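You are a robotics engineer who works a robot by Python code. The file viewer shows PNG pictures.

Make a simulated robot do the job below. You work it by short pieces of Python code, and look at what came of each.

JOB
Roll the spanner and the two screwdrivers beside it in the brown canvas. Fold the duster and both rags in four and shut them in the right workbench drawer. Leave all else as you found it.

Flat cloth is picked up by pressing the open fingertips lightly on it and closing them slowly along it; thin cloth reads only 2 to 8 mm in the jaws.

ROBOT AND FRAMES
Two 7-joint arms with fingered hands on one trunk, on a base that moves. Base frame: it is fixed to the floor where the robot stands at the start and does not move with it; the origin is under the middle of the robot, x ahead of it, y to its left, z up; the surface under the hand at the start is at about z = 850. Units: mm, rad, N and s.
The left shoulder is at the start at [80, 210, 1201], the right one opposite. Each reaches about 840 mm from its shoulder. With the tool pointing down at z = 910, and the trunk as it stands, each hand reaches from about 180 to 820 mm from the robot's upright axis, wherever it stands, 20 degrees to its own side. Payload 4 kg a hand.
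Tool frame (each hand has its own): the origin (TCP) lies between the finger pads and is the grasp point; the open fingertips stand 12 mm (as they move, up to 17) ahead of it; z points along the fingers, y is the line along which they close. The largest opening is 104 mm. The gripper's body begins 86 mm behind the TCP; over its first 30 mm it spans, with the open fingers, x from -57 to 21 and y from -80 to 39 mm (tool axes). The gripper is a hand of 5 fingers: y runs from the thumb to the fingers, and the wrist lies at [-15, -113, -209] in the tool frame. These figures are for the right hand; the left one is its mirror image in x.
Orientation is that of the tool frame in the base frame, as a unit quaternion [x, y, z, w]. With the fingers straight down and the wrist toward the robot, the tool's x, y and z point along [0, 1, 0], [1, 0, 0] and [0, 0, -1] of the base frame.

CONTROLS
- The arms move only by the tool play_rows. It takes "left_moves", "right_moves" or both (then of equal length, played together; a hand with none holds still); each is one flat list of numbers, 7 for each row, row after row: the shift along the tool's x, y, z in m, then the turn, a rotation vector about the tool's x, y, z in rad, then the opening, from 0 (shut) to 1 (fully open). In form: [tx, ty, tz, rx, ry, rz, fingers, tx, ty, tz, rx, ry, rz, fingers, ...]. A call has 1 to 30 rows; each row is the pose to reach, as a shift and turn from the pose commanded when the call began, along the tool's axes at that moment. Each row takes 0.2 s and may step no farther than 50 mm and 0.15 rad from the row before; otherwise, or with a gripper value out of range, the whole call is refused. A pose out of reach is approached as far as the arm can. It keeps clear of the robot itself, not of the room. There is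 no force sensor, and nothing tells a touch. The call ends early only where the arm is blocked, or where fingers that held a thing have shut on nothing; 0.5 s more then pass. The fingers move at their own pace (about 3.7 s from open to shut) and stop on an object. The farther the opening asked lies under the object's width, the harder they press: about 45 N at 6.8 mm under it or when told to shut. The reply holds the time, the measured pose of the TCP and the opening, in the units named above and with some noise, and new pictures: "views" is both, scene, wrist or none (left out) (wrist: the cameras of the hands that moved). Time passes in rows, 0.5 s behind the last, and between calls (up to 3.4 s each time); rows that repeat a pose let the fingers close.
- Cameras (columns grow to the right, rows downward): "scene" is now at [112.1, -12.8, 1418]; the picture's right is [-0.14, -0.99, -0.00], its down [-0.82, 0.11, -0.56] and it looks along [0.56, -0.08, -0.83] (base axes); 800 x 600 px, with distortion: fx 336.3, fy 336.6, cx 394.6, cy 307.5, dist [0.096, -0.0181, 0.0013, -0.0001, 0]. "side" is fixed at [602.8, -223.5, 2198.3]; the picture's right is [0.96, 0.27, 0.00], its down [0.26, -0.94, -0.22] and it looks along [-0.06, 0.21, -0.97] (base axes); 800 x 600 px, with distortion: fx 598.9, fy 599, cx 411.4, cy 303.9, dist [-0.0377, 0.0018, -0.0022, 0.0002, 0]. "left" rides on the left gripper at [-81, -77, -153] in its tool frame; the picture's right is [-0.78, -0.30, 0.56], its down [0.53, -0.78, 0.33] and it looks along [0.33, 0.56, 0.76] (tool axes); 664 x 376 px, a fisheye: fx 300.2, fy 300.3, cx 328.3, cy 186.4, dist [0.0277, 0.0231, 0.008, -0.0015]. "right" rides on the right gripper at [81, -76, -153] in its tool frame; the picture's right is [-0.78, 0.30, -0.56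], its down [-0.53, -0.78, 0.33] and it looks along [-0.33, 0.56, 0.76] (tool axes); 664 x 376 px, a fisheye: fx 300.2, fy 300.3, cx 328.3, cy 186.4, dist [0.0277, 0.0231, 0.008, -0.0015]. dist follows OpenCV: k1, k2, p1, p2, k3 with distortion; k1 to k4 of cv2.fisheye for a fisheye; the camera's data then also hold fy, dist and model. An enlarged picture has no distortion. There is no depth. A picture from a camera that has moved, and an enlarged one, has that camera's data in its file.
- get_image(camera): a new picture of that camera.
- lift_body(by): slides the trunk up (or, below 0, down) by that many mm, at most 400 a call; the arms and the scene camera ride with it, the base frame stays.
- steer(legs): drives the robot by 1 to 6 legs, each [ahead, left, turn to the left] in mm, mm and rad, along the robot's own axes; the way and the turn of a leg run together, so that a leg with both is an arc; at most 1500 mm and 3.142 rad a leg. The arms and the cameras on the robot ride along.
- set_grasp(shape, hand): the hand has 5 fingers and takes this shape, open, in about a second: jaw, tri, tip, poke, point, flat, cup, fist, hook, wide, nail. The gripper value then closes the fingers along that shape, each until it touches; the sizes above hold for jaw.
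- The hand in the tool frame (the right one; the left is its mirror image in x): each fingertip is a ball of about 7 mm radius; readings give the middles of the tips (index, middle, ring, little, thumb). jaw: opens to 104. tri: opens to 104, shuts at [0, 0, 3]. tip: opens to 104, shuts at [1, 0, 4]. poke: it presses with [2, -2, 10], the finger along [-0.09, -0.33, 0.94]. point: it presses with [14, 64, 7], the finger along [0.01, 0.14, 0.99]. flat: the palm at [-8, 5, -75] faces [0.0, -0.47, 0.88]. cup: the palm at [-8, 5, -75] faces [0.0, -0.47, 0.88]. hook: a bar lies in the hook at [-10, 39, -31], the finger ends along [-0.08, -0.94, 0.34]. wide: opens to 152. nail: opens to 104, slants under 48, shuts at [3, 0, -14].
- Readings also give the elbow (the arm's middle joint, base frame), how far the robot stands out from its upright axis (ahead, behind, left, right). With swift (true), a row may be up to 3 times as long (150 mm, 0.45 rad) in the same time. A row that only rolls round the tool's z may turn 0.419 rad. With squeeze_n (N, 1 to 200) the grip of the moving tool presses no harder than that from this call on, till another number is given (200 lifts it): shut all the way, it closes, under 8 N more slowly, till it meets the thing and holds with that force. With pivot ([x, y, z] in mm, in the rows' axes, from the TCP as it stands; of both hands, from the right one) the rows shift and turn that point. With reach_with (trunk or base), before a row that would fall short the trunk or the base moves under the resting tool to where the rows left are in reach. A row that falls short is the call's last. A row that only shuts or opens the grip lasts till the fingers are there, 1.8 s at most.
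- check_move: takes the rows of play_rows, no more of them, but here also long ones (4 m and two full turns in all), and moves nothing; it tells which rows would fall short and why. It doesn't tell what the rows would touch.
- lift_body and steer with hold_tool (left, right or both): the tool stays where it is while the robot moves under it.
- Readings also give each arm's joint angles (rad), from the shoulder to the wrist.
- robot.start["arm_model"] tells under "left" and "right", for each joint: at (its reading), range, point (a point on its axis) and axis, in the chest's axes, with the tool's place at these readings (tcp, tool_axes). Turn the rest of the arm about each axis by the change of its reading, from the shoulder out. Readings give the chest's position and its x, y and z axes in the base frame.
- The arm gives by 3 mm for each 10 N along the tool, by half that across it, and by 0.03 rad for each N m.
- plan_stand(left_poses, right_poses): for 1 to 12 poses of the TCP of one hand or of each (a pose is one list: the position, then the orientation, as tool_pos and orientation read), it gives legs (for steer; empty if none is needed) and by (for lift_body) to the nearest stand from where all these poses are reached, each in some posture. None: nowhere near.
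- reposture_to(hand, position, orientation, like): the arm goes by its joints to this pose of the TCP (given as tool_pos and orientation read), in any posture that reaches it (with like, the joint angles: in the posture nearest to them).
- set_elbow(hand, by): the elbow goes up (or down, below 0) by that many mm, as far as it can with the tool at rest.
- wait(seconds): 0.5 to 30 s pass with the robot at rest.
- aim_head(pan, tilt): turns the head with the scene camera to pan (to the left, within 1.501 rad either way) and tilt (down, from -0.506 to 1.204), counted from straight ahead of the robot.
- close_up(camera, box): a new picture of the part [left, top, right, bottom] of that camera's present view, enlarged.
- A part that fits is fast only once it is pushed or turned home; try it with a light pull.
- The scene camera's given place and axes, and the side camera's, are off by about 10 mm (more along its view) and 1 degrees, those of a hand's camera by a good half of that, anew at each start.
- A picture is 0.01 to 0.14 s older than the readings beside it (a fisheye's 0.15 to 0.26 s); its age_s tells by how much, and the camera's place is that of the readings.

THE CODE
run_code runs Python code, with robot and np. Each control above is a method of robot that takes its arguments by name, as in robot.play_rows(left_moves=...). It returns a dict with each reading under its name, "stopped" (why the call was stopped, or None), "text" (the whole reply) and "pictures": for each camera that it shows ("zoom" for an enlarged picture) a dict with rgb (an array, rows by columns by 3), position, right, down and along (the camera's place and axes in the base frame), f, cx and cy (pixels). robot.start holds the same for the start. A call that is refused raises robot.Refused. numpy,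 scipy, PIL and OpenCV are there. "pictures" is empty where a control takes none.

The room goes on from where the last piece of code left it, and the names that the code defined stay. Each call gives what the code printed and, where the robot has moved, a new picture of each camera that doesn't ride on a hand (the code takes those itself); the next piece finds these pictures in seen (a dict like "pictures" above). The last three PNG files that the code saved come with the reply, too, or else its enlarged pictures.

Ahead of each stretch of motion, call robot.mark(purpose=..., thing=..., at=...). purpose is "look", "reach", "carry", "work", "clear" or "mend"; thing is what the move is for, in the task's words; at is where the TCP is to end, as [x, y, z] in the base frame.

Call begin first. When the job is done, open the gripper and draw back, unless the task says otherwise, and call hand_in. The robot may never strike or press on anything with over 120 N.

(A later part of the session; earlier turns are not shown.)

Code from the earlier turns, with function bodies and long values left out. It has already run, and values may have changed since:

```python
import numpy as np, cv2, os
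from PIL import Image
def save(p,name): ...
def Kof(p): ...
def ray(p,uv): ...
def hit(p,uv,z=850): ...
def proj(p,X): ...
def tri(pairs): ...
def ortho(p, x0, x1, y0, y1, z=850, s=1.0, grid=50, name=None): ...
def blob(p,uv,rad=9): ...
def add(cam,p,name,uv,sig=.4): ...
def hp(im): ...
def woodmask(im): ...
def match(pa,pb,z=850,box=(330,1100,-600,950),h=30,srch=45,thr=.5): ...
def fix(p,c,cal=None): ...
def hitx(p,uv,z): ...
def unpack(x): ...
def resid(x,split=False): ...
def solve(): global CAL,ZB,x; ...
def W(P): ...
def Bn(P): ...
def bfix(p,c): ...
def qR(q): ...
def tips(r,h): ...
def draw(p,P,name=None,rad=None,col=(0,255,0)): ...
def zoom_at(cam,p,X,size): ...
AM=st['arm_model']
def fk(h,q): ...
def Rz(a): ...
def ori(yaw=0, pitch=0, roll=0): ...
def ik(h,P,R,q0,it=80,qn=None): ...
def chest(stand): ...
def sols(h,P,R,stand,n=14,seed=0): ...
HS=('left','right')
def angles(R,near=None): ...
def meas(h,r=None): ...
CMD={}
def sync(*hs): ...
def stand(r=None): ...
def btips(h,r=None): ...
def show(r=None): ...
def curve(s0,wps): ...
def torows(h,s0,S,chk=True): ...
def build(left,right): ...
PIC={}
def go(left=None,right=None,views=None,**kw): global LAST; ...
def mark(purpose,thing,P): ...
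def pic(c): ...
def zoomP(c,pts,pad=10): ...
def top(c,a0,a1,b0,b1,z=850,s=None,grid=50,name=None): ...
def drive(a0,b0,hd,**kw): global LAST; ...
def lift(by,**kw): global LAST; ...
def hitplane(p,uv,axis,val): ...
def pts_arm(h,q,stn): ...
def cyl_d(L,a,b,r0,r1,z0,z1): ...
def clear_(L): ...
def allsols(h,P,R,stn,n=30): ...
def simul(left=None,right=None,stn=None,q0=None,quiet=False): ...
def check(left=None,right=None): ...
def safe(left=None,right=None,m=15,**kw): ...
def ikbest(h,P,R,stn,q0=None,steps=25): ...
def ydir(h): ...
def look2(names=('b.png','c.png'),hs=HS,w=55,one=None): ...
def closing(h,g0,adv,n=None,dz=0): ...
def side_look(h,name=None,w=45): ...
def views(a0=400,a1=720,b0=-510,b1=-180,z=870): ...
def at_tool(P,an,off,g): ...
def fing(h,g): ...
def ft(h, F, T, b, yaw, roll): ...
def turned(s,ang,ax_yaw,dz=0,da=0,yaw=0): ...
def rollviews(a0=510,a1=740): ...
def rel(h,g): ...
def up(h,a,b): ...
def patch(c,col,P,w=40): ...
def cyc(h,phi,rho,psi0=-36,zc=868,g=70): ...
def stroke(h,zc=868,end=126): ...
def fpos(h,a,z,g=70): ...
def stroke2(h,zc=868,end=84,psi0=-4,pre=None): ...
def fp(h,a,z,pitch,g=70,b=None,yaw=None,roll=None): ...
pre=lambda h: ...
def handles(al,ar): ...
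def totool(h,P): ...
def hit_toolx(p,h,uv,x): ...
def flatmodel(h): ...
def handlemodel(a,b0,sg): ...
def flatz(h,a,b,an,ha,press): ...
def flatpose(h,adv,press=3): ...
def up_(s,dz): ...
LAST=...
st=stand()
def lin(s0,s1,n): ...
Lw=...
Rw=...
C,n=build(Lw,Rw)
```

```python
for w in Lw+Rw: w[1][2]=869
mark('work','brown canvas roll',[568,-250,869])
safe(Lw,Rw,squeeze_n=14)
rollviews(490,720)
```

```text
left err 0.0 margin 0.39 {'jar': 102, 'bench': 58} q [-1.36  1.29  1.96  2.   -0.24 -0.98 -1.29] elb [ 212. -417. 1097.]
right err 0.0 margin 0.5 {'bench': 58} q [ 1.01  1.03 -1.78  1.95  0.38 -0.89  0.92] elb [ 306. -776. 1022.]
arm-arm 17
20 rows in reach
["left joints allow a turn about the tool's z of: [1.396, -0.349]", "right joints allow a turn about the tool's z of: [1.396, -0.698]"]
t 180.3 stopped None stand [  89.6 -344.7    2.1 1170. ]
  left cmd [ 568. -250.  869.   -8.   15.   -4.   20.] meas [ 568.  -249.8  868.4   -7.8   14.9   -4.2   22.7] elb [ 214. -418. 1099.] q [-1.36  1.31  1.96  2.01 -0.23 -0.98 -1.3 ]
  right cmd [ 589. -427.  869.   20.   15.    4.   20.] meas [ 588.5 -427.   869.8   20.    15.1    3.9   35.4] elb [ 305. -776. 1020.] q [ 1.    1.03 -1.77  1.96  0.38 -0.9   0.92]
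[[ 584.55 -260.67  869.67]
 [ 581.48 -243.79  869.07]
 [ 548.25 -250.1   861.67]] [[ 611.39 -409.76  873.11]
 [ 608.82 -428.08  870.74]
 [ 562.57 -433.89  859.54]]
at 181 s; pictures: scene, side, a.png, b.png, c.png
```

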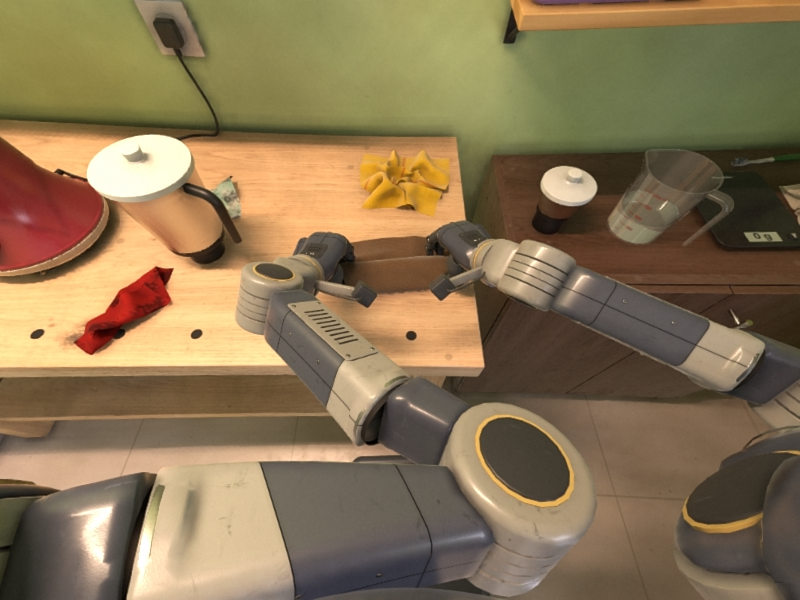

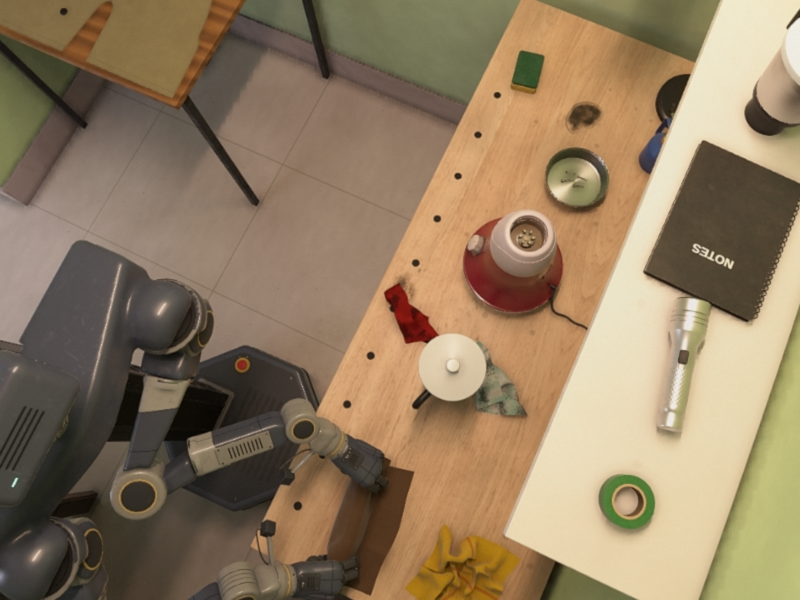

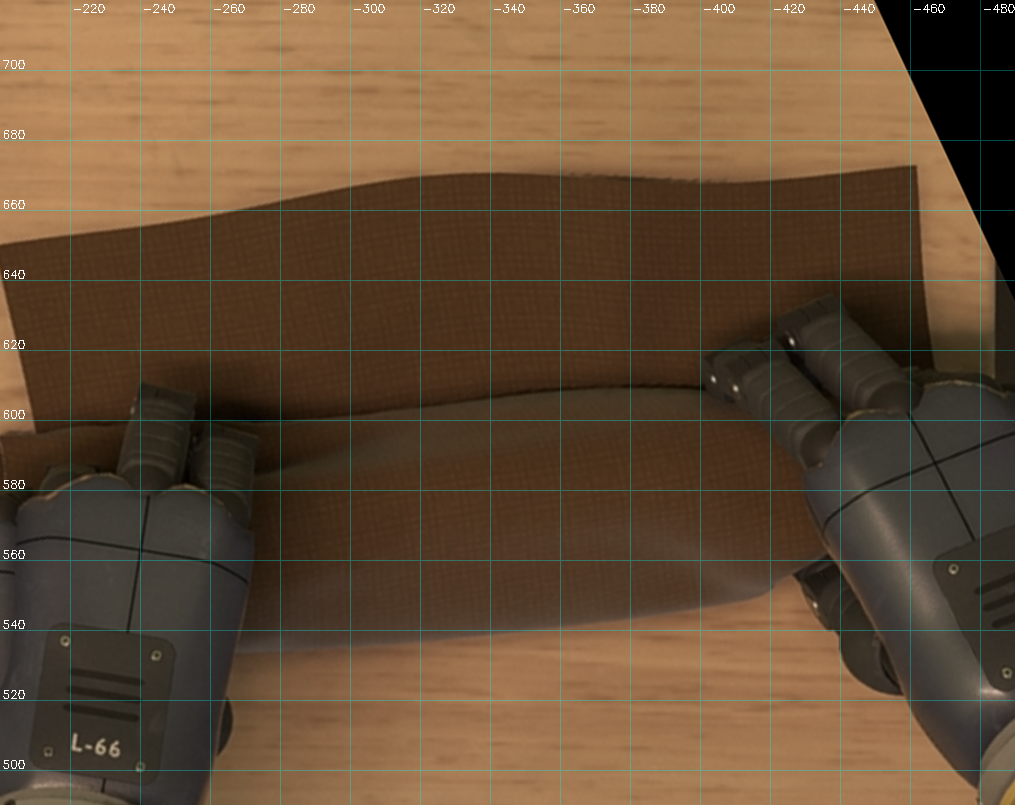

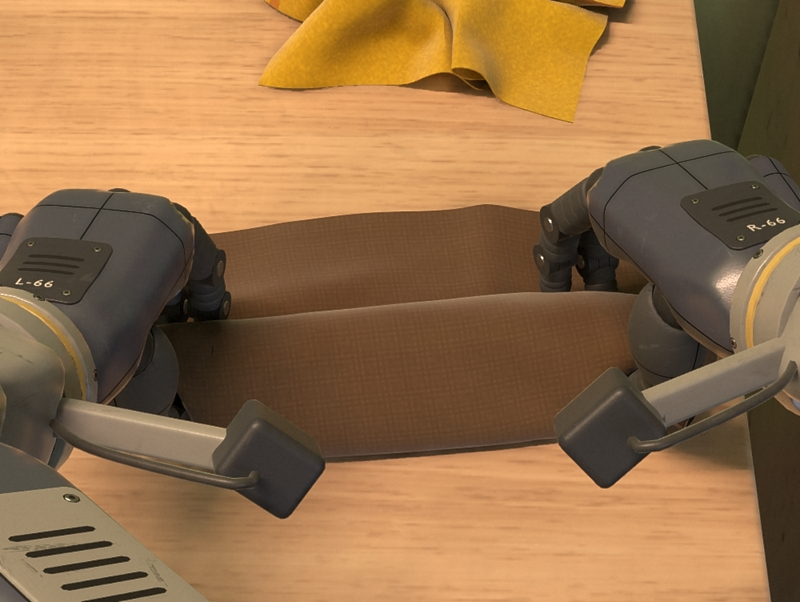

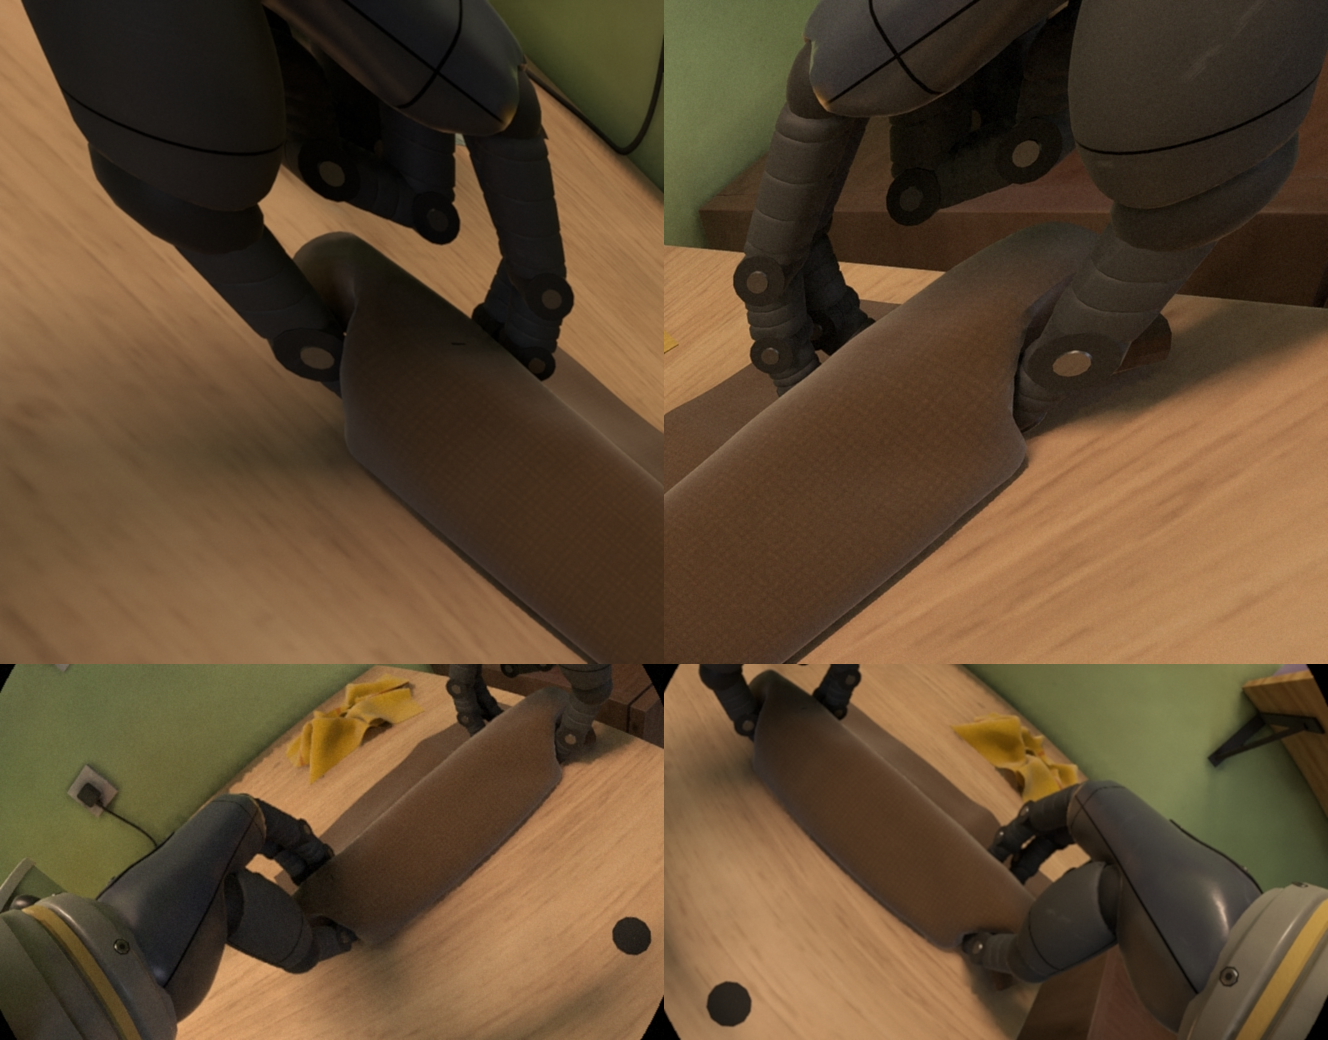

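```python
sL=turned(CMD['left'],40,3,dz=2.5,da=-18,yaw=-3);sR=turned(CMD['right'],40,3,dz=5,da=-36,yaw=-3)
for h,s,g in(('left',sL,23),('right',sR,35)):
    R=ori(*s[3:6]);print(np.round(s,1),(s[:3]+R@fing(h,g)).round(1),(s[:3]+R@[0,-g/2-7.5,2.5]).round(1))
mark('work','brown canvas roll',sL)
safe([(8,sL)],[(8,sR)],m=12)
rollviews(470,700)
```

```text
[ 550.  -250.   871.5  -11.8  -23.8  -13.8   20. ] [ 565.3 -253.3  860.4] [ 531.9 -246.8  877. ]
[ 553.  -427.   874.    17.8  -23.8   13.8   20. ] [ 573.1 -420.4  860.4] [ 530.1 -433.7  881.9]
left err 0.0 margin 0.55 {'jar': 79, 'bench': 38} q [-0.96  1.56  1.81  1.59 -1.24 -1.34 -0.84] elb [ 326. -380. 1171.]
right err 0.0 margin 0.63 {'bench': 41} q [ 0.72  1.29 -1.55  1.62  1.31 -1.29  0.74] elb [ 387. -747. 1088.]
arm-arm 44
8 rows in reach
["left joints allow a turn about the tool's z of: [1.92, -2.094]", "right joints allow a turn about the tool's z of: [2.269, -2.094]"]
t 182.7 stopped None stand [  90.8 -344.8    2.1 1170.6]
  left cmd [ 550.  -250.   871.5  -11.8  -23.8  -13.8   20. ] meas [ 551.1 -250.4  872.1  -11.7  -23.7  -13.7   16.2] elb [ 325. -383. 1167.] q [-0.96  1.54  1.79  1.61 -1.22 -1.36 -0.84]
  right cmd [ 553.  -427.   874.    17.8  -23.8   13.8   20. ] meas [ 553.  -426.7  873.7   17.7  -23.7   14.    28.4] elb [ 385. -746. 1083.] q [ 0.71  1.28 -1.54  1.63  1.29 -1.31  0.75]
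[[ 561.95 -262.84  863.03]
 [ 559.93 -243.61  863.29]
 [ 529.43 -247.85  877.09]] [[ 571.64 -410.19  860.24]
 [ 565.26 -431.    865.09]
 [ 528.23 -432.09  882.47]]
at 183 s; pictures: scene, side, a.png, b.png, c.png
```

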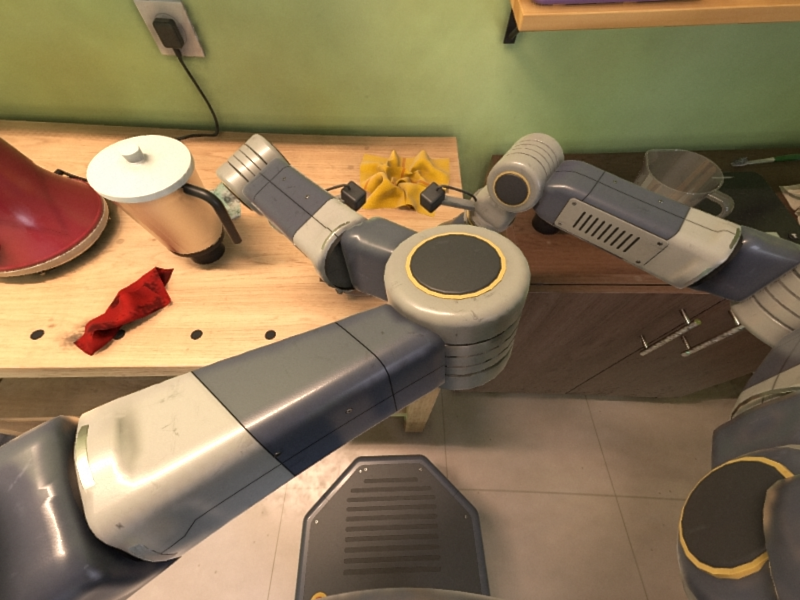

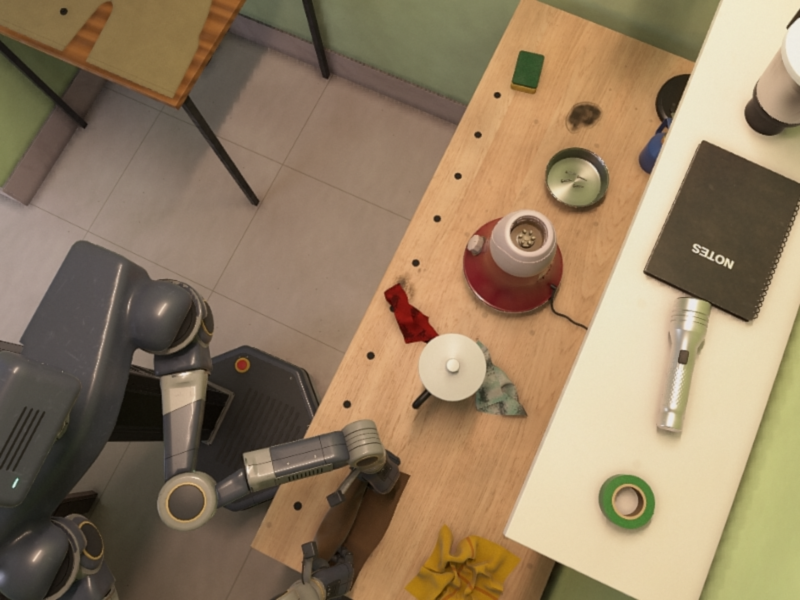

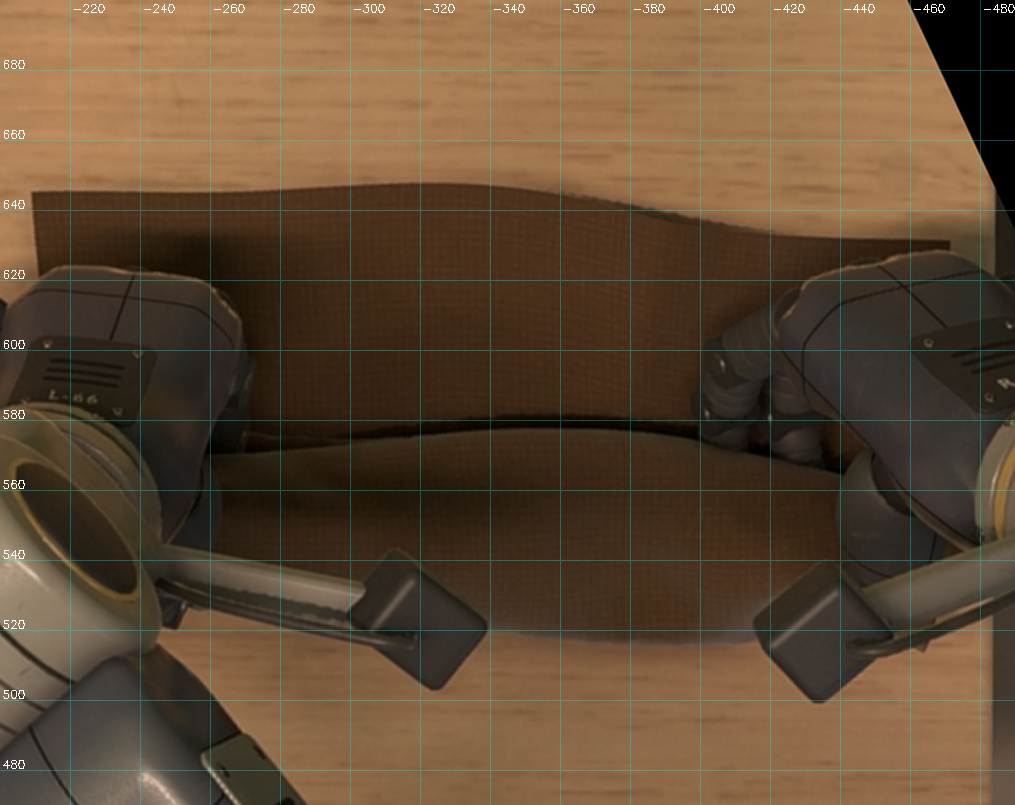

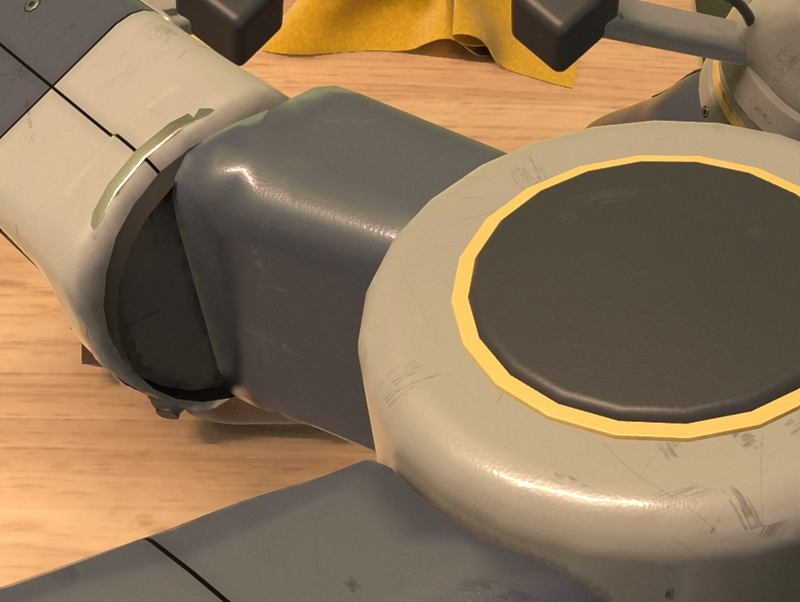

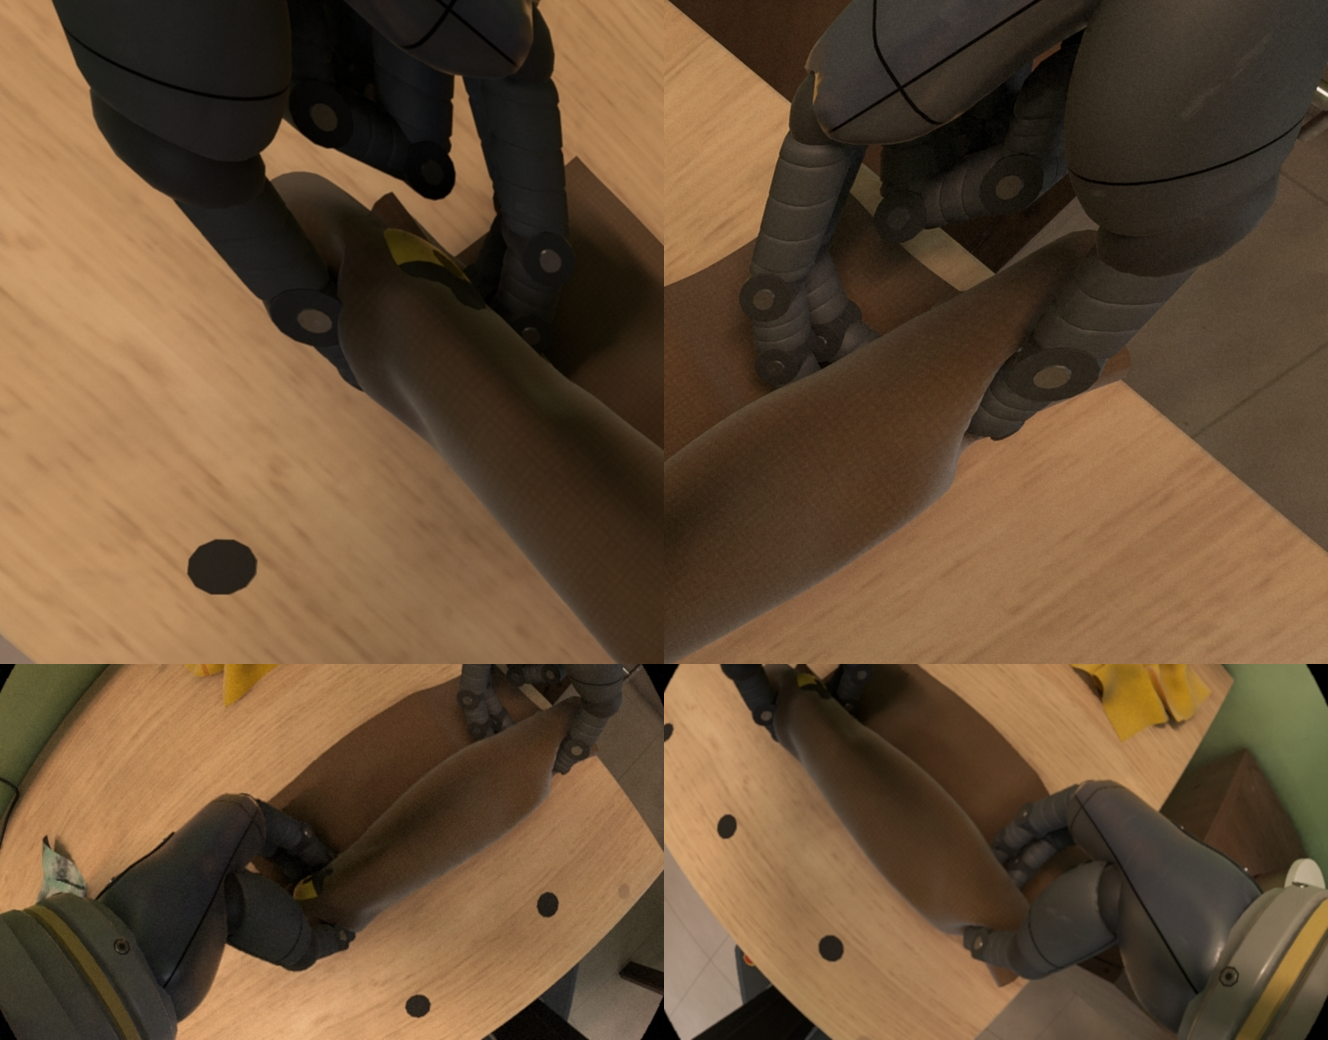

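```python
o=[patch(c,'y',[555,-255,885],35) for c in('left','right')]
print([(x[1],x[2]) for x in o])
Image.fromarray(np.hstack([o[0][0]['rgb'],o[1][0]['rgb']])).save('a.png')
za=zoomP('left',[[a,b,k] for a in(510,640) for b in(-480,-330) for k in(850,890)],2)
zb=zoomP('right',[[a,b,k] for a in(510,640) for b in(-360,-200) for k in(850,890)],2)
Image.fromarray(np.hstack([za['rgb'],zb['rgb']])).save('b.png')
```

```text
[(array([277.91, 313.41]), np.int32(878)), (array([369.66, 233.8 ]), np.int32(1540))]
at 183 s; pictures: a.png, b.png
```

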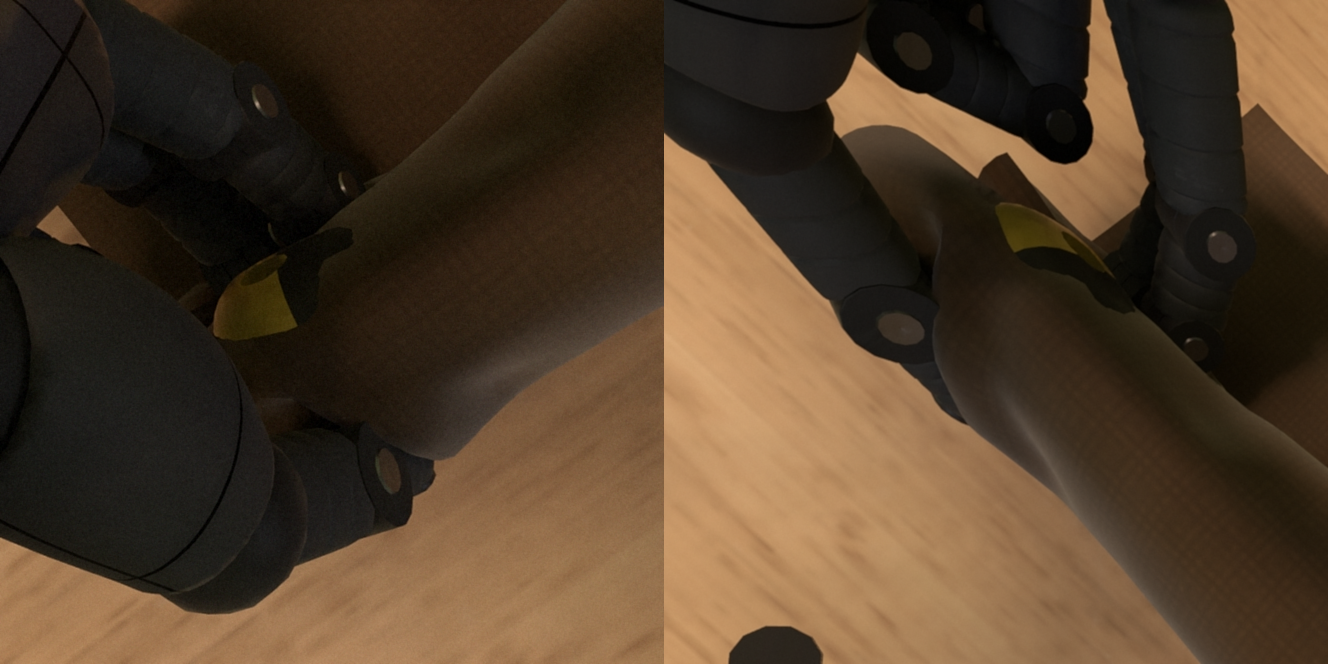

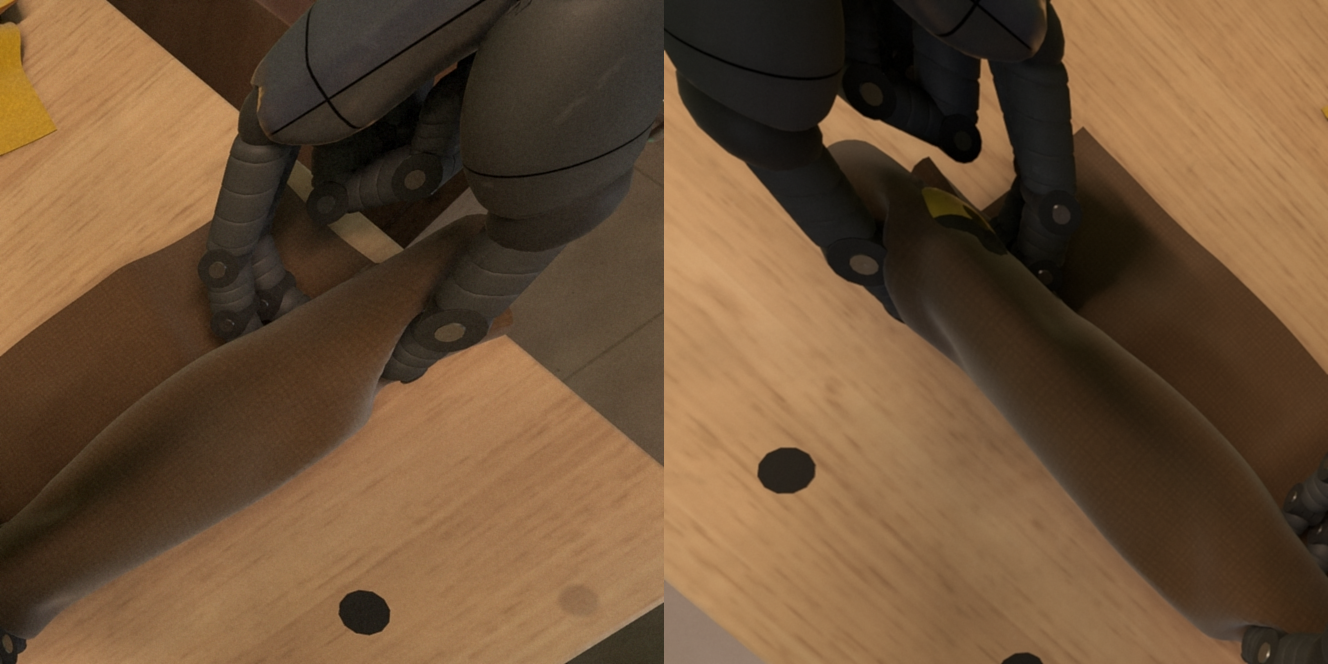

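```python
zl,zr=o[0][0],o[1][0]
for a_,b_ in(((297,328),(348,253)),((265,270),(410,245)),((222,338),(332,204)),((352,238),(466,310))):
    print(tri([(zl,a_),(zr,b_)]))
print(PIC['left']['position'],PIC['right']['position'])
```

```text
(array([ 555.8, -252.9,  902.6]), [0.0, 0.0])
(array([ 567.1, -252.6,  896.2]), [0.0, 0.0])
(array([ 561.5, -241.6,  900.7]), [0.5, 0.5])
(array([ 564.7, -266.8,  892.2]), [1.5, 1.5])
[ 538.44 -289.71 1062.27] [ 533.14 -390.18 1052.78]
at 183 s; pictures: none, as the robot has not moved
```

```python
AN={'left':(-15,18,-8),'right':(15,18,8)};BF={'left':-279,'right':-407}
def keepF(h,g0,g1,da=0,dz=0):
    s=CMD[h].copy();R=ori(*s[3:6]);d=R[:,1]*(g1-g0)/2
    s[2]+=-d[2]+dz;s[0]+=da;s[6]=g1;return s
l1=keepF('left',20,46,dz=1);r1=keepF('right',30,52,dz=1)
l2=turned(l1,-16,0,dz=12);l2[6]=62;r2=turned(r1,-16,0,dz=10);r2[6]=64
Lw=[(5,l1),(3,l2),(6,fpos('left',552,918,62))];Rw=[(5,r1),(3,r2),(6,fpos('right',553,918,62))]
C,n=build(Lw,Rw)
for h in HS:
    for s in C[h][1::2]:
        R=ori(*s[3:6]);g=s[6];print(h,s.round(1),(s[:3]+R@fing(h,g)).round(1),(s[:3]+R@[0,-g/2-7.5,2.5]).round(1))
simul(Lw,Rw)
```

```text
left [ 550.  -250.   873.2  -11.8  -23.8  -13.8   30.4] [ 568.6 -254.   860.6] [ 528.6 -246.1  880.1]
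left [ 550.  -250.   875.9  -11.8  -23.8  -13.8   40.8] [ 573.2 -255.   861.2] [ 523.9 -245.2  885. ]
left [ 550.  -250.   880.9  -11.6  -20.8  -13.1   51.3] [ 578.8 -256.   865.6] [ 518.7 -244.2  890.5]
left [ 550.  -250.   889.8  -10.9   -8.1  -10.5   62. ] [ 586.7 -257.   880.5] [ 512.1 -243.2  892.8]
left [ 541.5 -254.8  898.   -11.9    2.6   -9.3   62. ] [ 579.1 -262.6  895.9] [ 503.9 -247.3  893.8]
left [ 525.3 -264.   905.8  -13.8   12.8   -8.4   62. ] [ 562.4 -272.9  910.5] [ 489.3 -255.5  894.9]
left [ 515.6 -269.5  909.8  -15.    18.    -8.    62. ] [ 552. -279.  918.] [ 480.9 -260.6  895.6]
right [ 553.  -427.   875.5   17.8  -23.8   13.8   32.8] [ 572.1 -420.7  862.4] [ 531.1 -433.4  882.9]
right [ 553.  -427.   877.9   17.8  -23.8   13.8   45.6] [ 577.7 -418.9  862.2] [ 525.5 -435.2  887.9]
right [ 553.  -427.   882.1   17.5  -20.9   12.6   56. ] [ 583.1 -417.4  865.8] [ 520.4 -436.7  892.5]
right [ 553.  -427.   889.4   16.4   -8.5    8.9   64. ] [ 589.8 -416.4  879.8] [ 515.1 -437.8  892.9]
right [ 544.  -424.4  897.5   15.8    2.3    8.4   63.3] [ 581.6 -414.   895.2] [ 506.3 -434.7  893.5]
right [ 526.8 -419.4  905.6   15.3   12.7    8.1   62.7] [ 564.1 -409.5  910.3] [ 490.7 -428.9  894.7]
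right [ 516.6 -416.5  909.8   15.    18.     8.    62. ] [ 553. -407.  918.] [ 481.9 -425.4  895.6]
left err 0.0 margin 0.34 {'jar': 79, 'bench': 39} q [-1.42  1.43  2.01  2.22 -0.17 -1.22 -1.48] elb [ 199. -427. 1136.]
right err 0.0 margin 0.3 {'bench': 41} q [ 1.12  1.04 -1.9   2.27  0.18 -1.07  1.18] elb [ 284. -790. 1025.]
arm-arm 20
at 183 s; pictures: none, as the robot has not moved
```

```python
l2=turned(l1,-18,0,dz=22);l2[6]=64;r2=turned(r1,-18,0,dz=20);r2[6]=64
Lw=[(5,l1),(4,l2),(5,fpos('left',552,922,62))];Rw=[(5,r1),(4,r2),(5,fpos('right',553,922,62))]
mark('reach','brown canvas roll',Lw[-1][1])
safe(Lw,Rw,m=12)
rollviews(470,700)
```

```text
left err 0.0 margin 0.34 {'jar': 79, 'bench': 39} q [-1.42  1.43  1.99  2.23 -0.19 -1.23 -1.47] elb [ 198. -427. 1138.]
right err 0.0 margin 0.29 {'bench': 41} q [ 1.11  1.05 -1.89  2.28  0.2  -1.08  1.18] elb [ 287. -791. 1029.]
arm-arm 19
14 rows in reach
["left joints allow a turn about the tool's z of: [0.873, 0.0]", "right joints allow a turn about the tool's z of: [0.873, -0.698]"]
t 186.5 stopped None stand [  89.7 -344.8    2.1 1169.4]
  left cmd [ 515.6 -269.5  913.8  -15.    18.    -8.    62. ] meas [ 515.6 -270.1  913.5  -15.1   17.7   -8.1   62.6] elb [ 198. -427. 1136.] q [-1.42  1.43  1.98  2.24 -0.19 -1.24 -1.46]
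  right cmd [ 516.6 -416.5  913.8   15.    18.     8.    62. ] meas [ 516.5 -416.4  912.8   15.3   17.8    7.9   62.6] elb [ 289. -791. 1029.] q [ 1.09  1.06 -1.88  2.28  0.21 -1.09  1.19]
[[ 549.68 -289.09  922.87]
 [ 554.87 -272.07  920.07]
 [ 480.65 -261.12  898.65]] [[ 550.66 -396.96  921.52]
 [ 556.3  -414.18  919.71]
 [ 481.13 -425.65  897.86]]
at 186 s; pictures: scene, side, a.png, b.png, c.png
```

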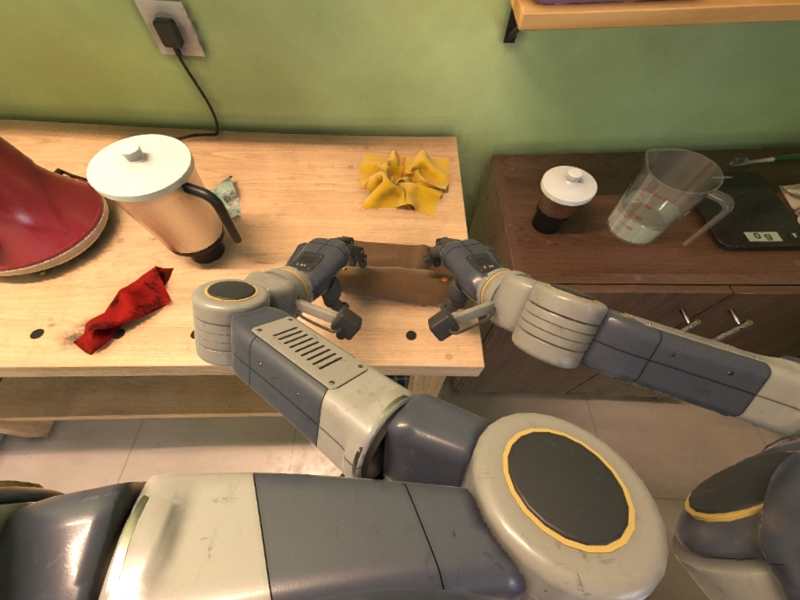

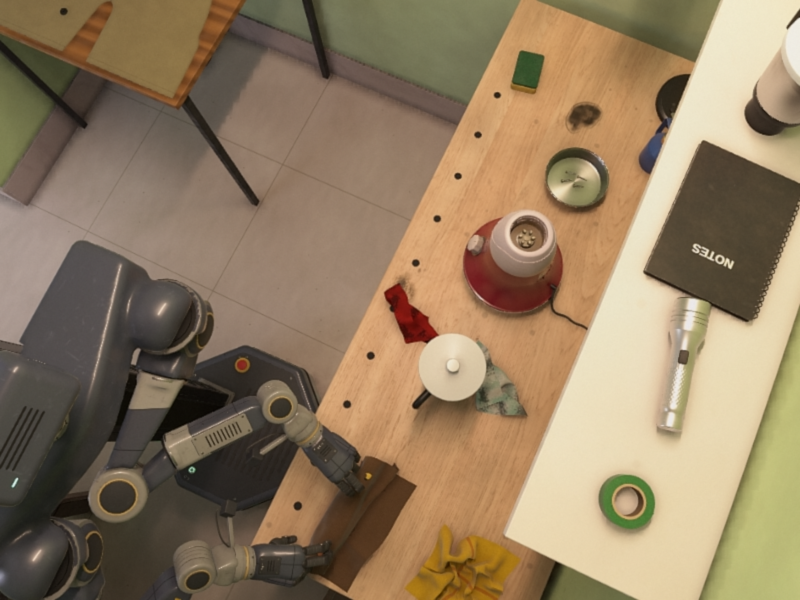

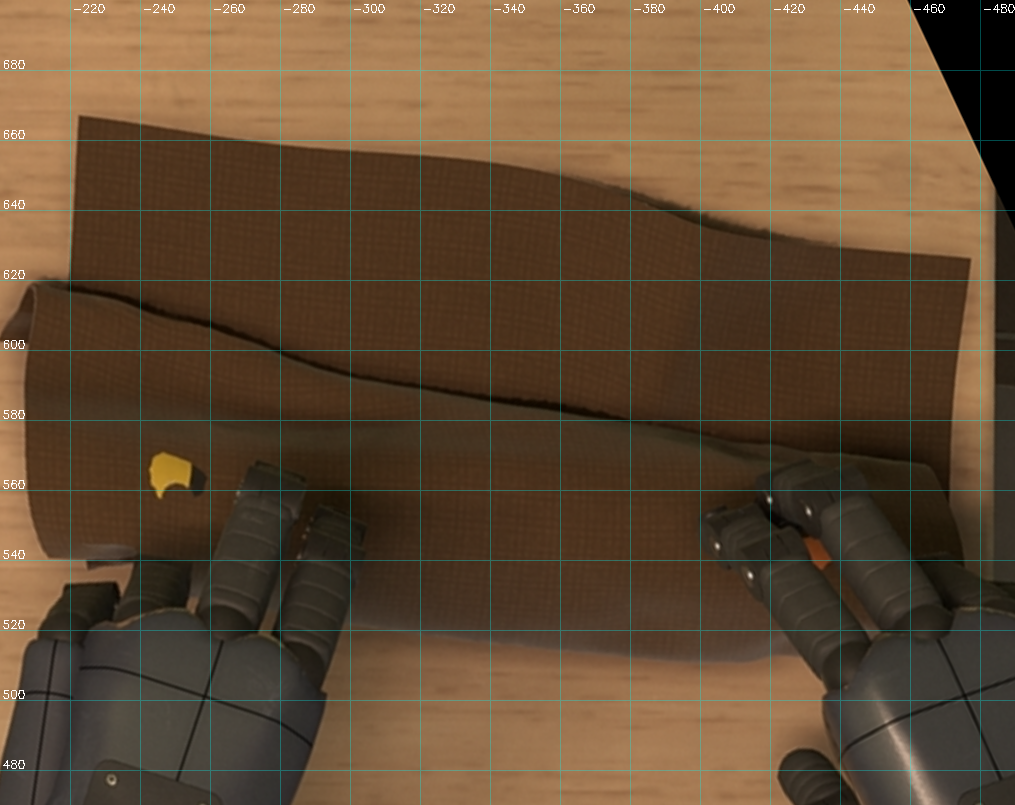

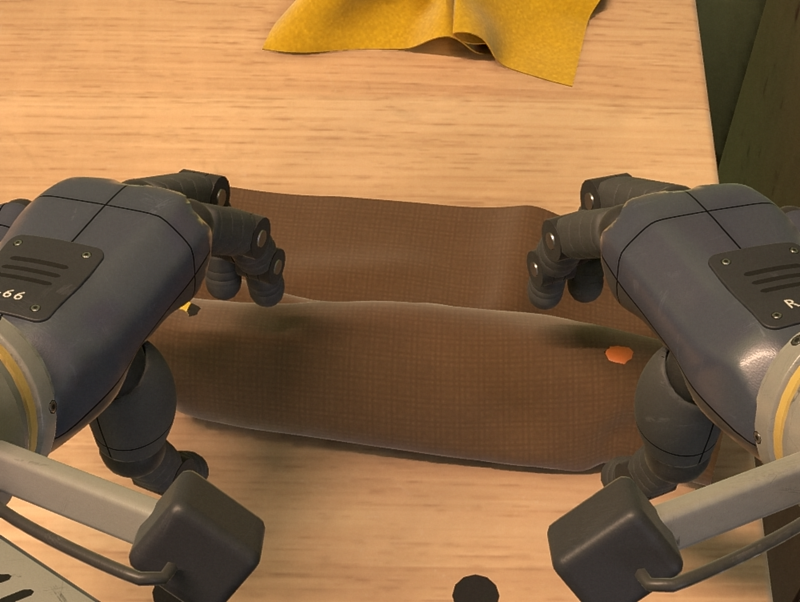

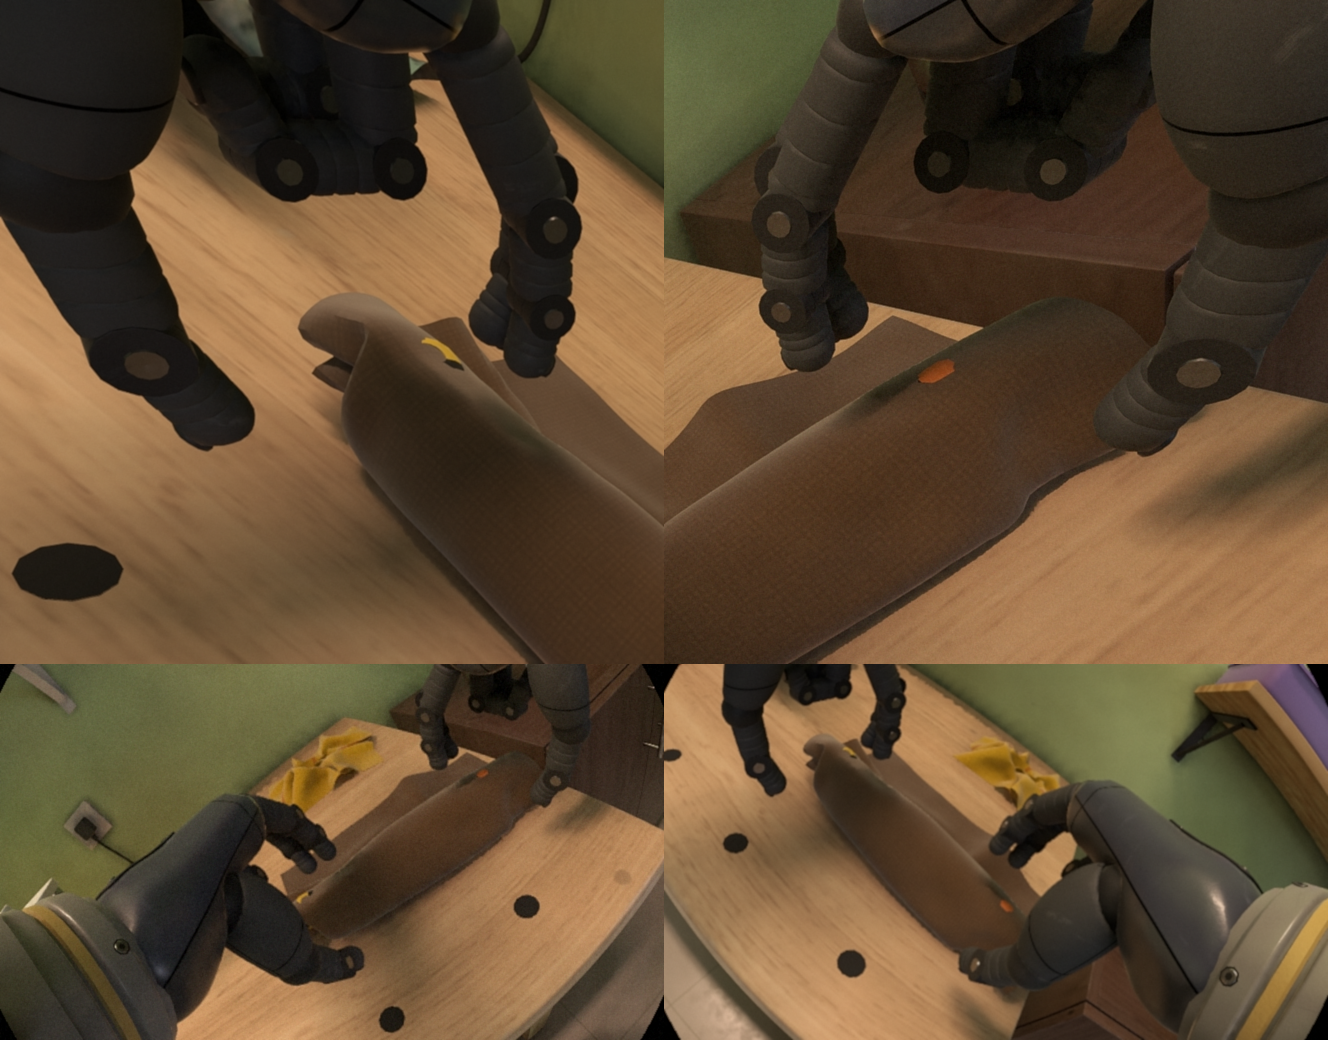

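```python
def htri(col,P,cams=('left','right','side','scene'),w=30):
    o=[(c,patch(c,col,P,w)) for c in cams];o=[(c,x) for c,x in o if x and x[2]>30]
    print(col,[(c,int(x[2]),hit(x[0],x[1],P[2])[0]) for c,x in o])
    if len(o)>1: print('  ',tri([(x[0],x[1]) for c,x in o]))
    return o
oy=htri('y',[565,-248,888]);oo=htri('o',[542,-432,885])
Image.fromarray(np.hstack([cv2.resize(x[0]['rgb'],(400,400)) for c,x in oy])).save('a.png')
zz=zoomP('side',[[a,b,860] for a in(520,680) for b in(-330,-180)],2);save(zz,'b.png')
zb=zoomP('right',[[a,b,k] for a in(520,640) for b in(-320,-200) for k in(850,890)],2)
za=zoomP('left',[[a,b,k] for a in(530,640) for b in(-340,-220) for k in(850,890)],2)
Image.fromarray(np.hstack([za['rgb'],zb['rgb']])).save('c.png')
```

```text
y [('left', 891, array([ 567.2, -247.5,  888. ])), ('right', 952, array([ 567., -246.,  888.])), ('side', 4018, array([ 566.1, -247.2,  888. ])), ('scene', 36, array([ 566.5, -253.2,  888. ]))]
   (array([ 565.7, -249. ,  889.1]), [1.1, 1.6, 1.9, 4.3])
o [('left', 1587, array([ 546.4, -433.8,  885. ])), ('right', 2054, array([ 546.9, -431.1,  885. ])), ('side', 1363, array([ 542.8, -431.2,  885. ])), ('scene', 3806, array([ 544.7, -431.2,  885. ]))]
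   (array([ 542.8, -430.5,  888.5]), [0.3, 0.4, 0.2, 0.4])
at 186 s; pictures: a.png, b.png, c.png
```

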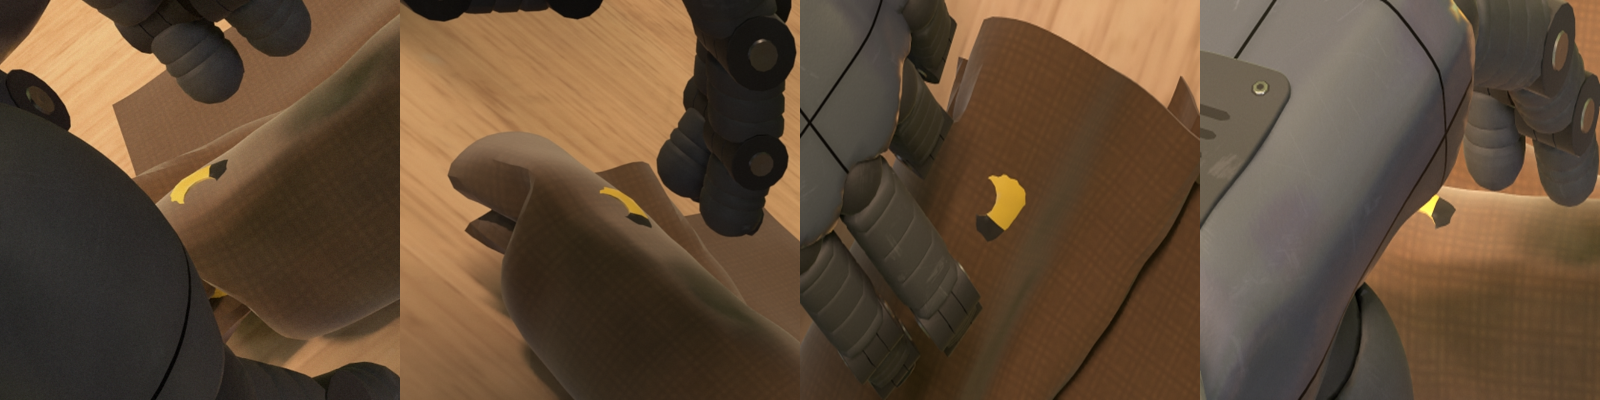

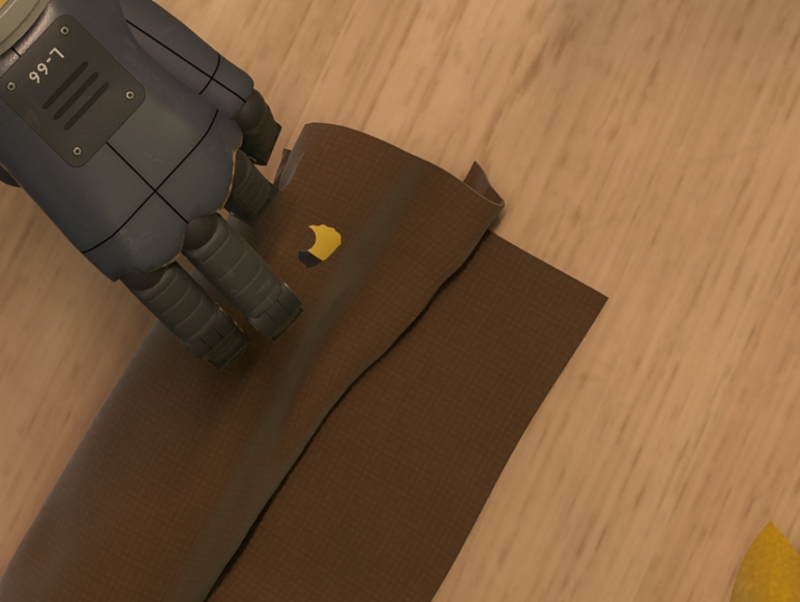

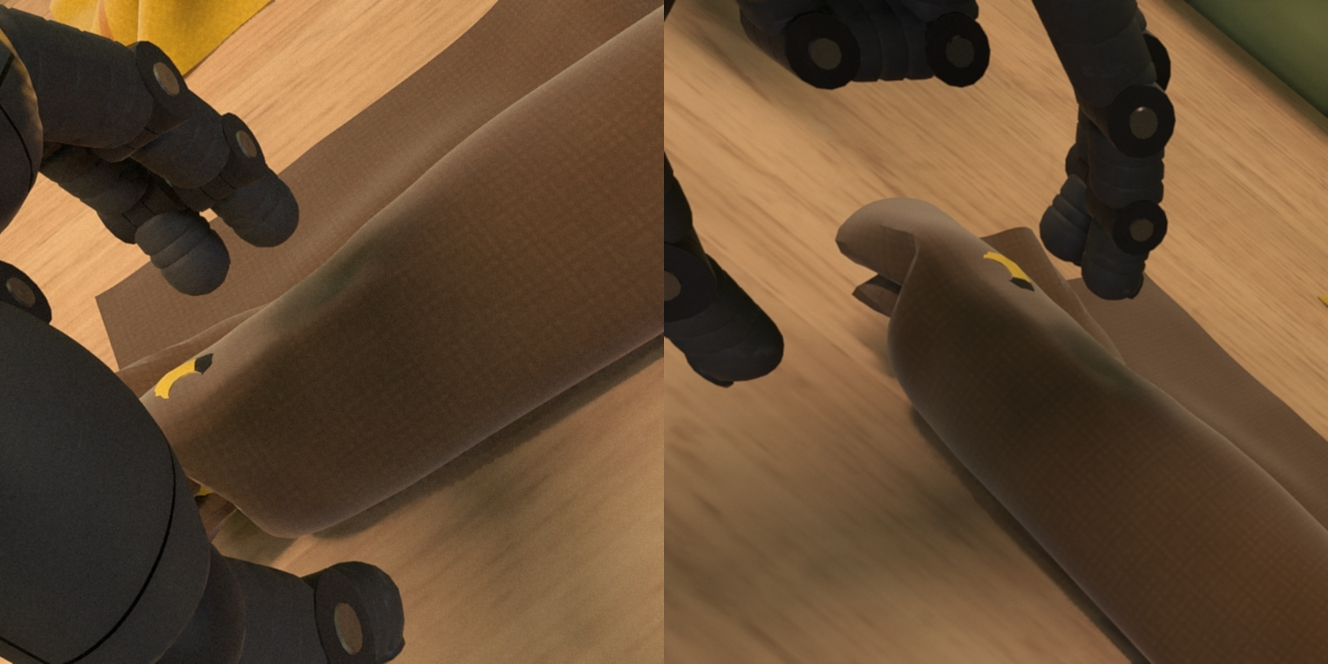

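```python
def strk(h,a0,zc0,zc1,rho,psi0=3,psi1=55,g0=62,g1=48,n=9,pre=True):
    W_=[]
    def P(f):
        ps=psi0+(psi1-psi0)*f;a=a0+16.5*np.radians((ps-psi0)/.65);z=zc0+(zc1-zc0)*f
        return fpos(h,a+rho*np.sin(np.radians(ps)),z+rho*np.cos(np.radians(ps)),g0+(g1-g0)*f)
    if pre: W_+=[(2,fpos(h,a0+1,zc0+34,g0))]
    W_+=[(2,P(0))]+[(3,P(f)) for f in(1/3,2/3,1)]
    return W_
Lw=strk('left',560,872,869.5,22.3,g1=62);Rw=strk('right',544.5,871.5,869.5,22.3,g1=62)
C,n=build(Lw,Rw)
for h in HS:
    for s in C[h][1::2]:
        R=ori(*s[3:6]);g=s[6];print(h,s.round(1),(s[:3]+R@fing(h,g)).round(1),(s[:3]+R@[0,-g/2-7.5,2.5]).round(1))
```

```text
left [ 524.6 -269.5  897.8  -15.    18.    -8.    62. ] [ 561. -279.  906.] [ 489.9 -260.6  883.6]
left [ 524.8 -269.5  886.1  -15.    18.    -8.    62. ] [ 561.2 -279.   894.3] [ 490.  -260.6  871.9]
left [ 533.3 -269.5  884.6  -15.    18.    -8.    62. ] [ 569.7 -279.   892.8] [ 498.6 -260.6  870.4]
left [ 543.6 -269.5  882.8  -15.    18.    -8.    62. ] [ 580.  -279.   890.9] [ 508.9 -260.6  868.5]
left [ 552.6 -269.5  879.8  -15.    18.    -8.    62. ] [ 589. -279.  888.] [ 517.9 -260.6  865.6]
left [ 562.4 -269.5  875.4  -15.    18.    -8.    62. ] [ 598.8 -279.   883.5] [ 527.7 -260.6  861.1]
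right [ 509.1 -416.5  897.3   15.    18.     8.    62. ] [ 545.5 -407.   905.5] [ 474.4 -425.4  883.1]
right [ 509.3 -416.5  885.6   15.    18.     8.    62. ] [ 545.7 -407.   893.8] [ 474.5 -425.4  871.4]
right [ 517.8 -416.5  884.2   15.    18.     8.    62. ] [ 554.2 -407.   892.4] [ 483.1 -425.4  870. ]
right [ 528.1 -416.5  882.5   15.    18.     8.    62. ] [ 564.5 -407.   890.7] [ 493.4 -425.4  868.3]
right [ 537.1 -416.5  879.7   15.    18.     8.    62. ] [ 573.5 -407.   887.8] [ 502.4 -425.4  865.4]
right [ 546.9 -416.5  875.4   15.    18.     8.    62. ] [ 583.3 -407.   883.5] [ 512.2 -425.4  861.1]
at 186 s; pictures: none, as the robot has not moved
```

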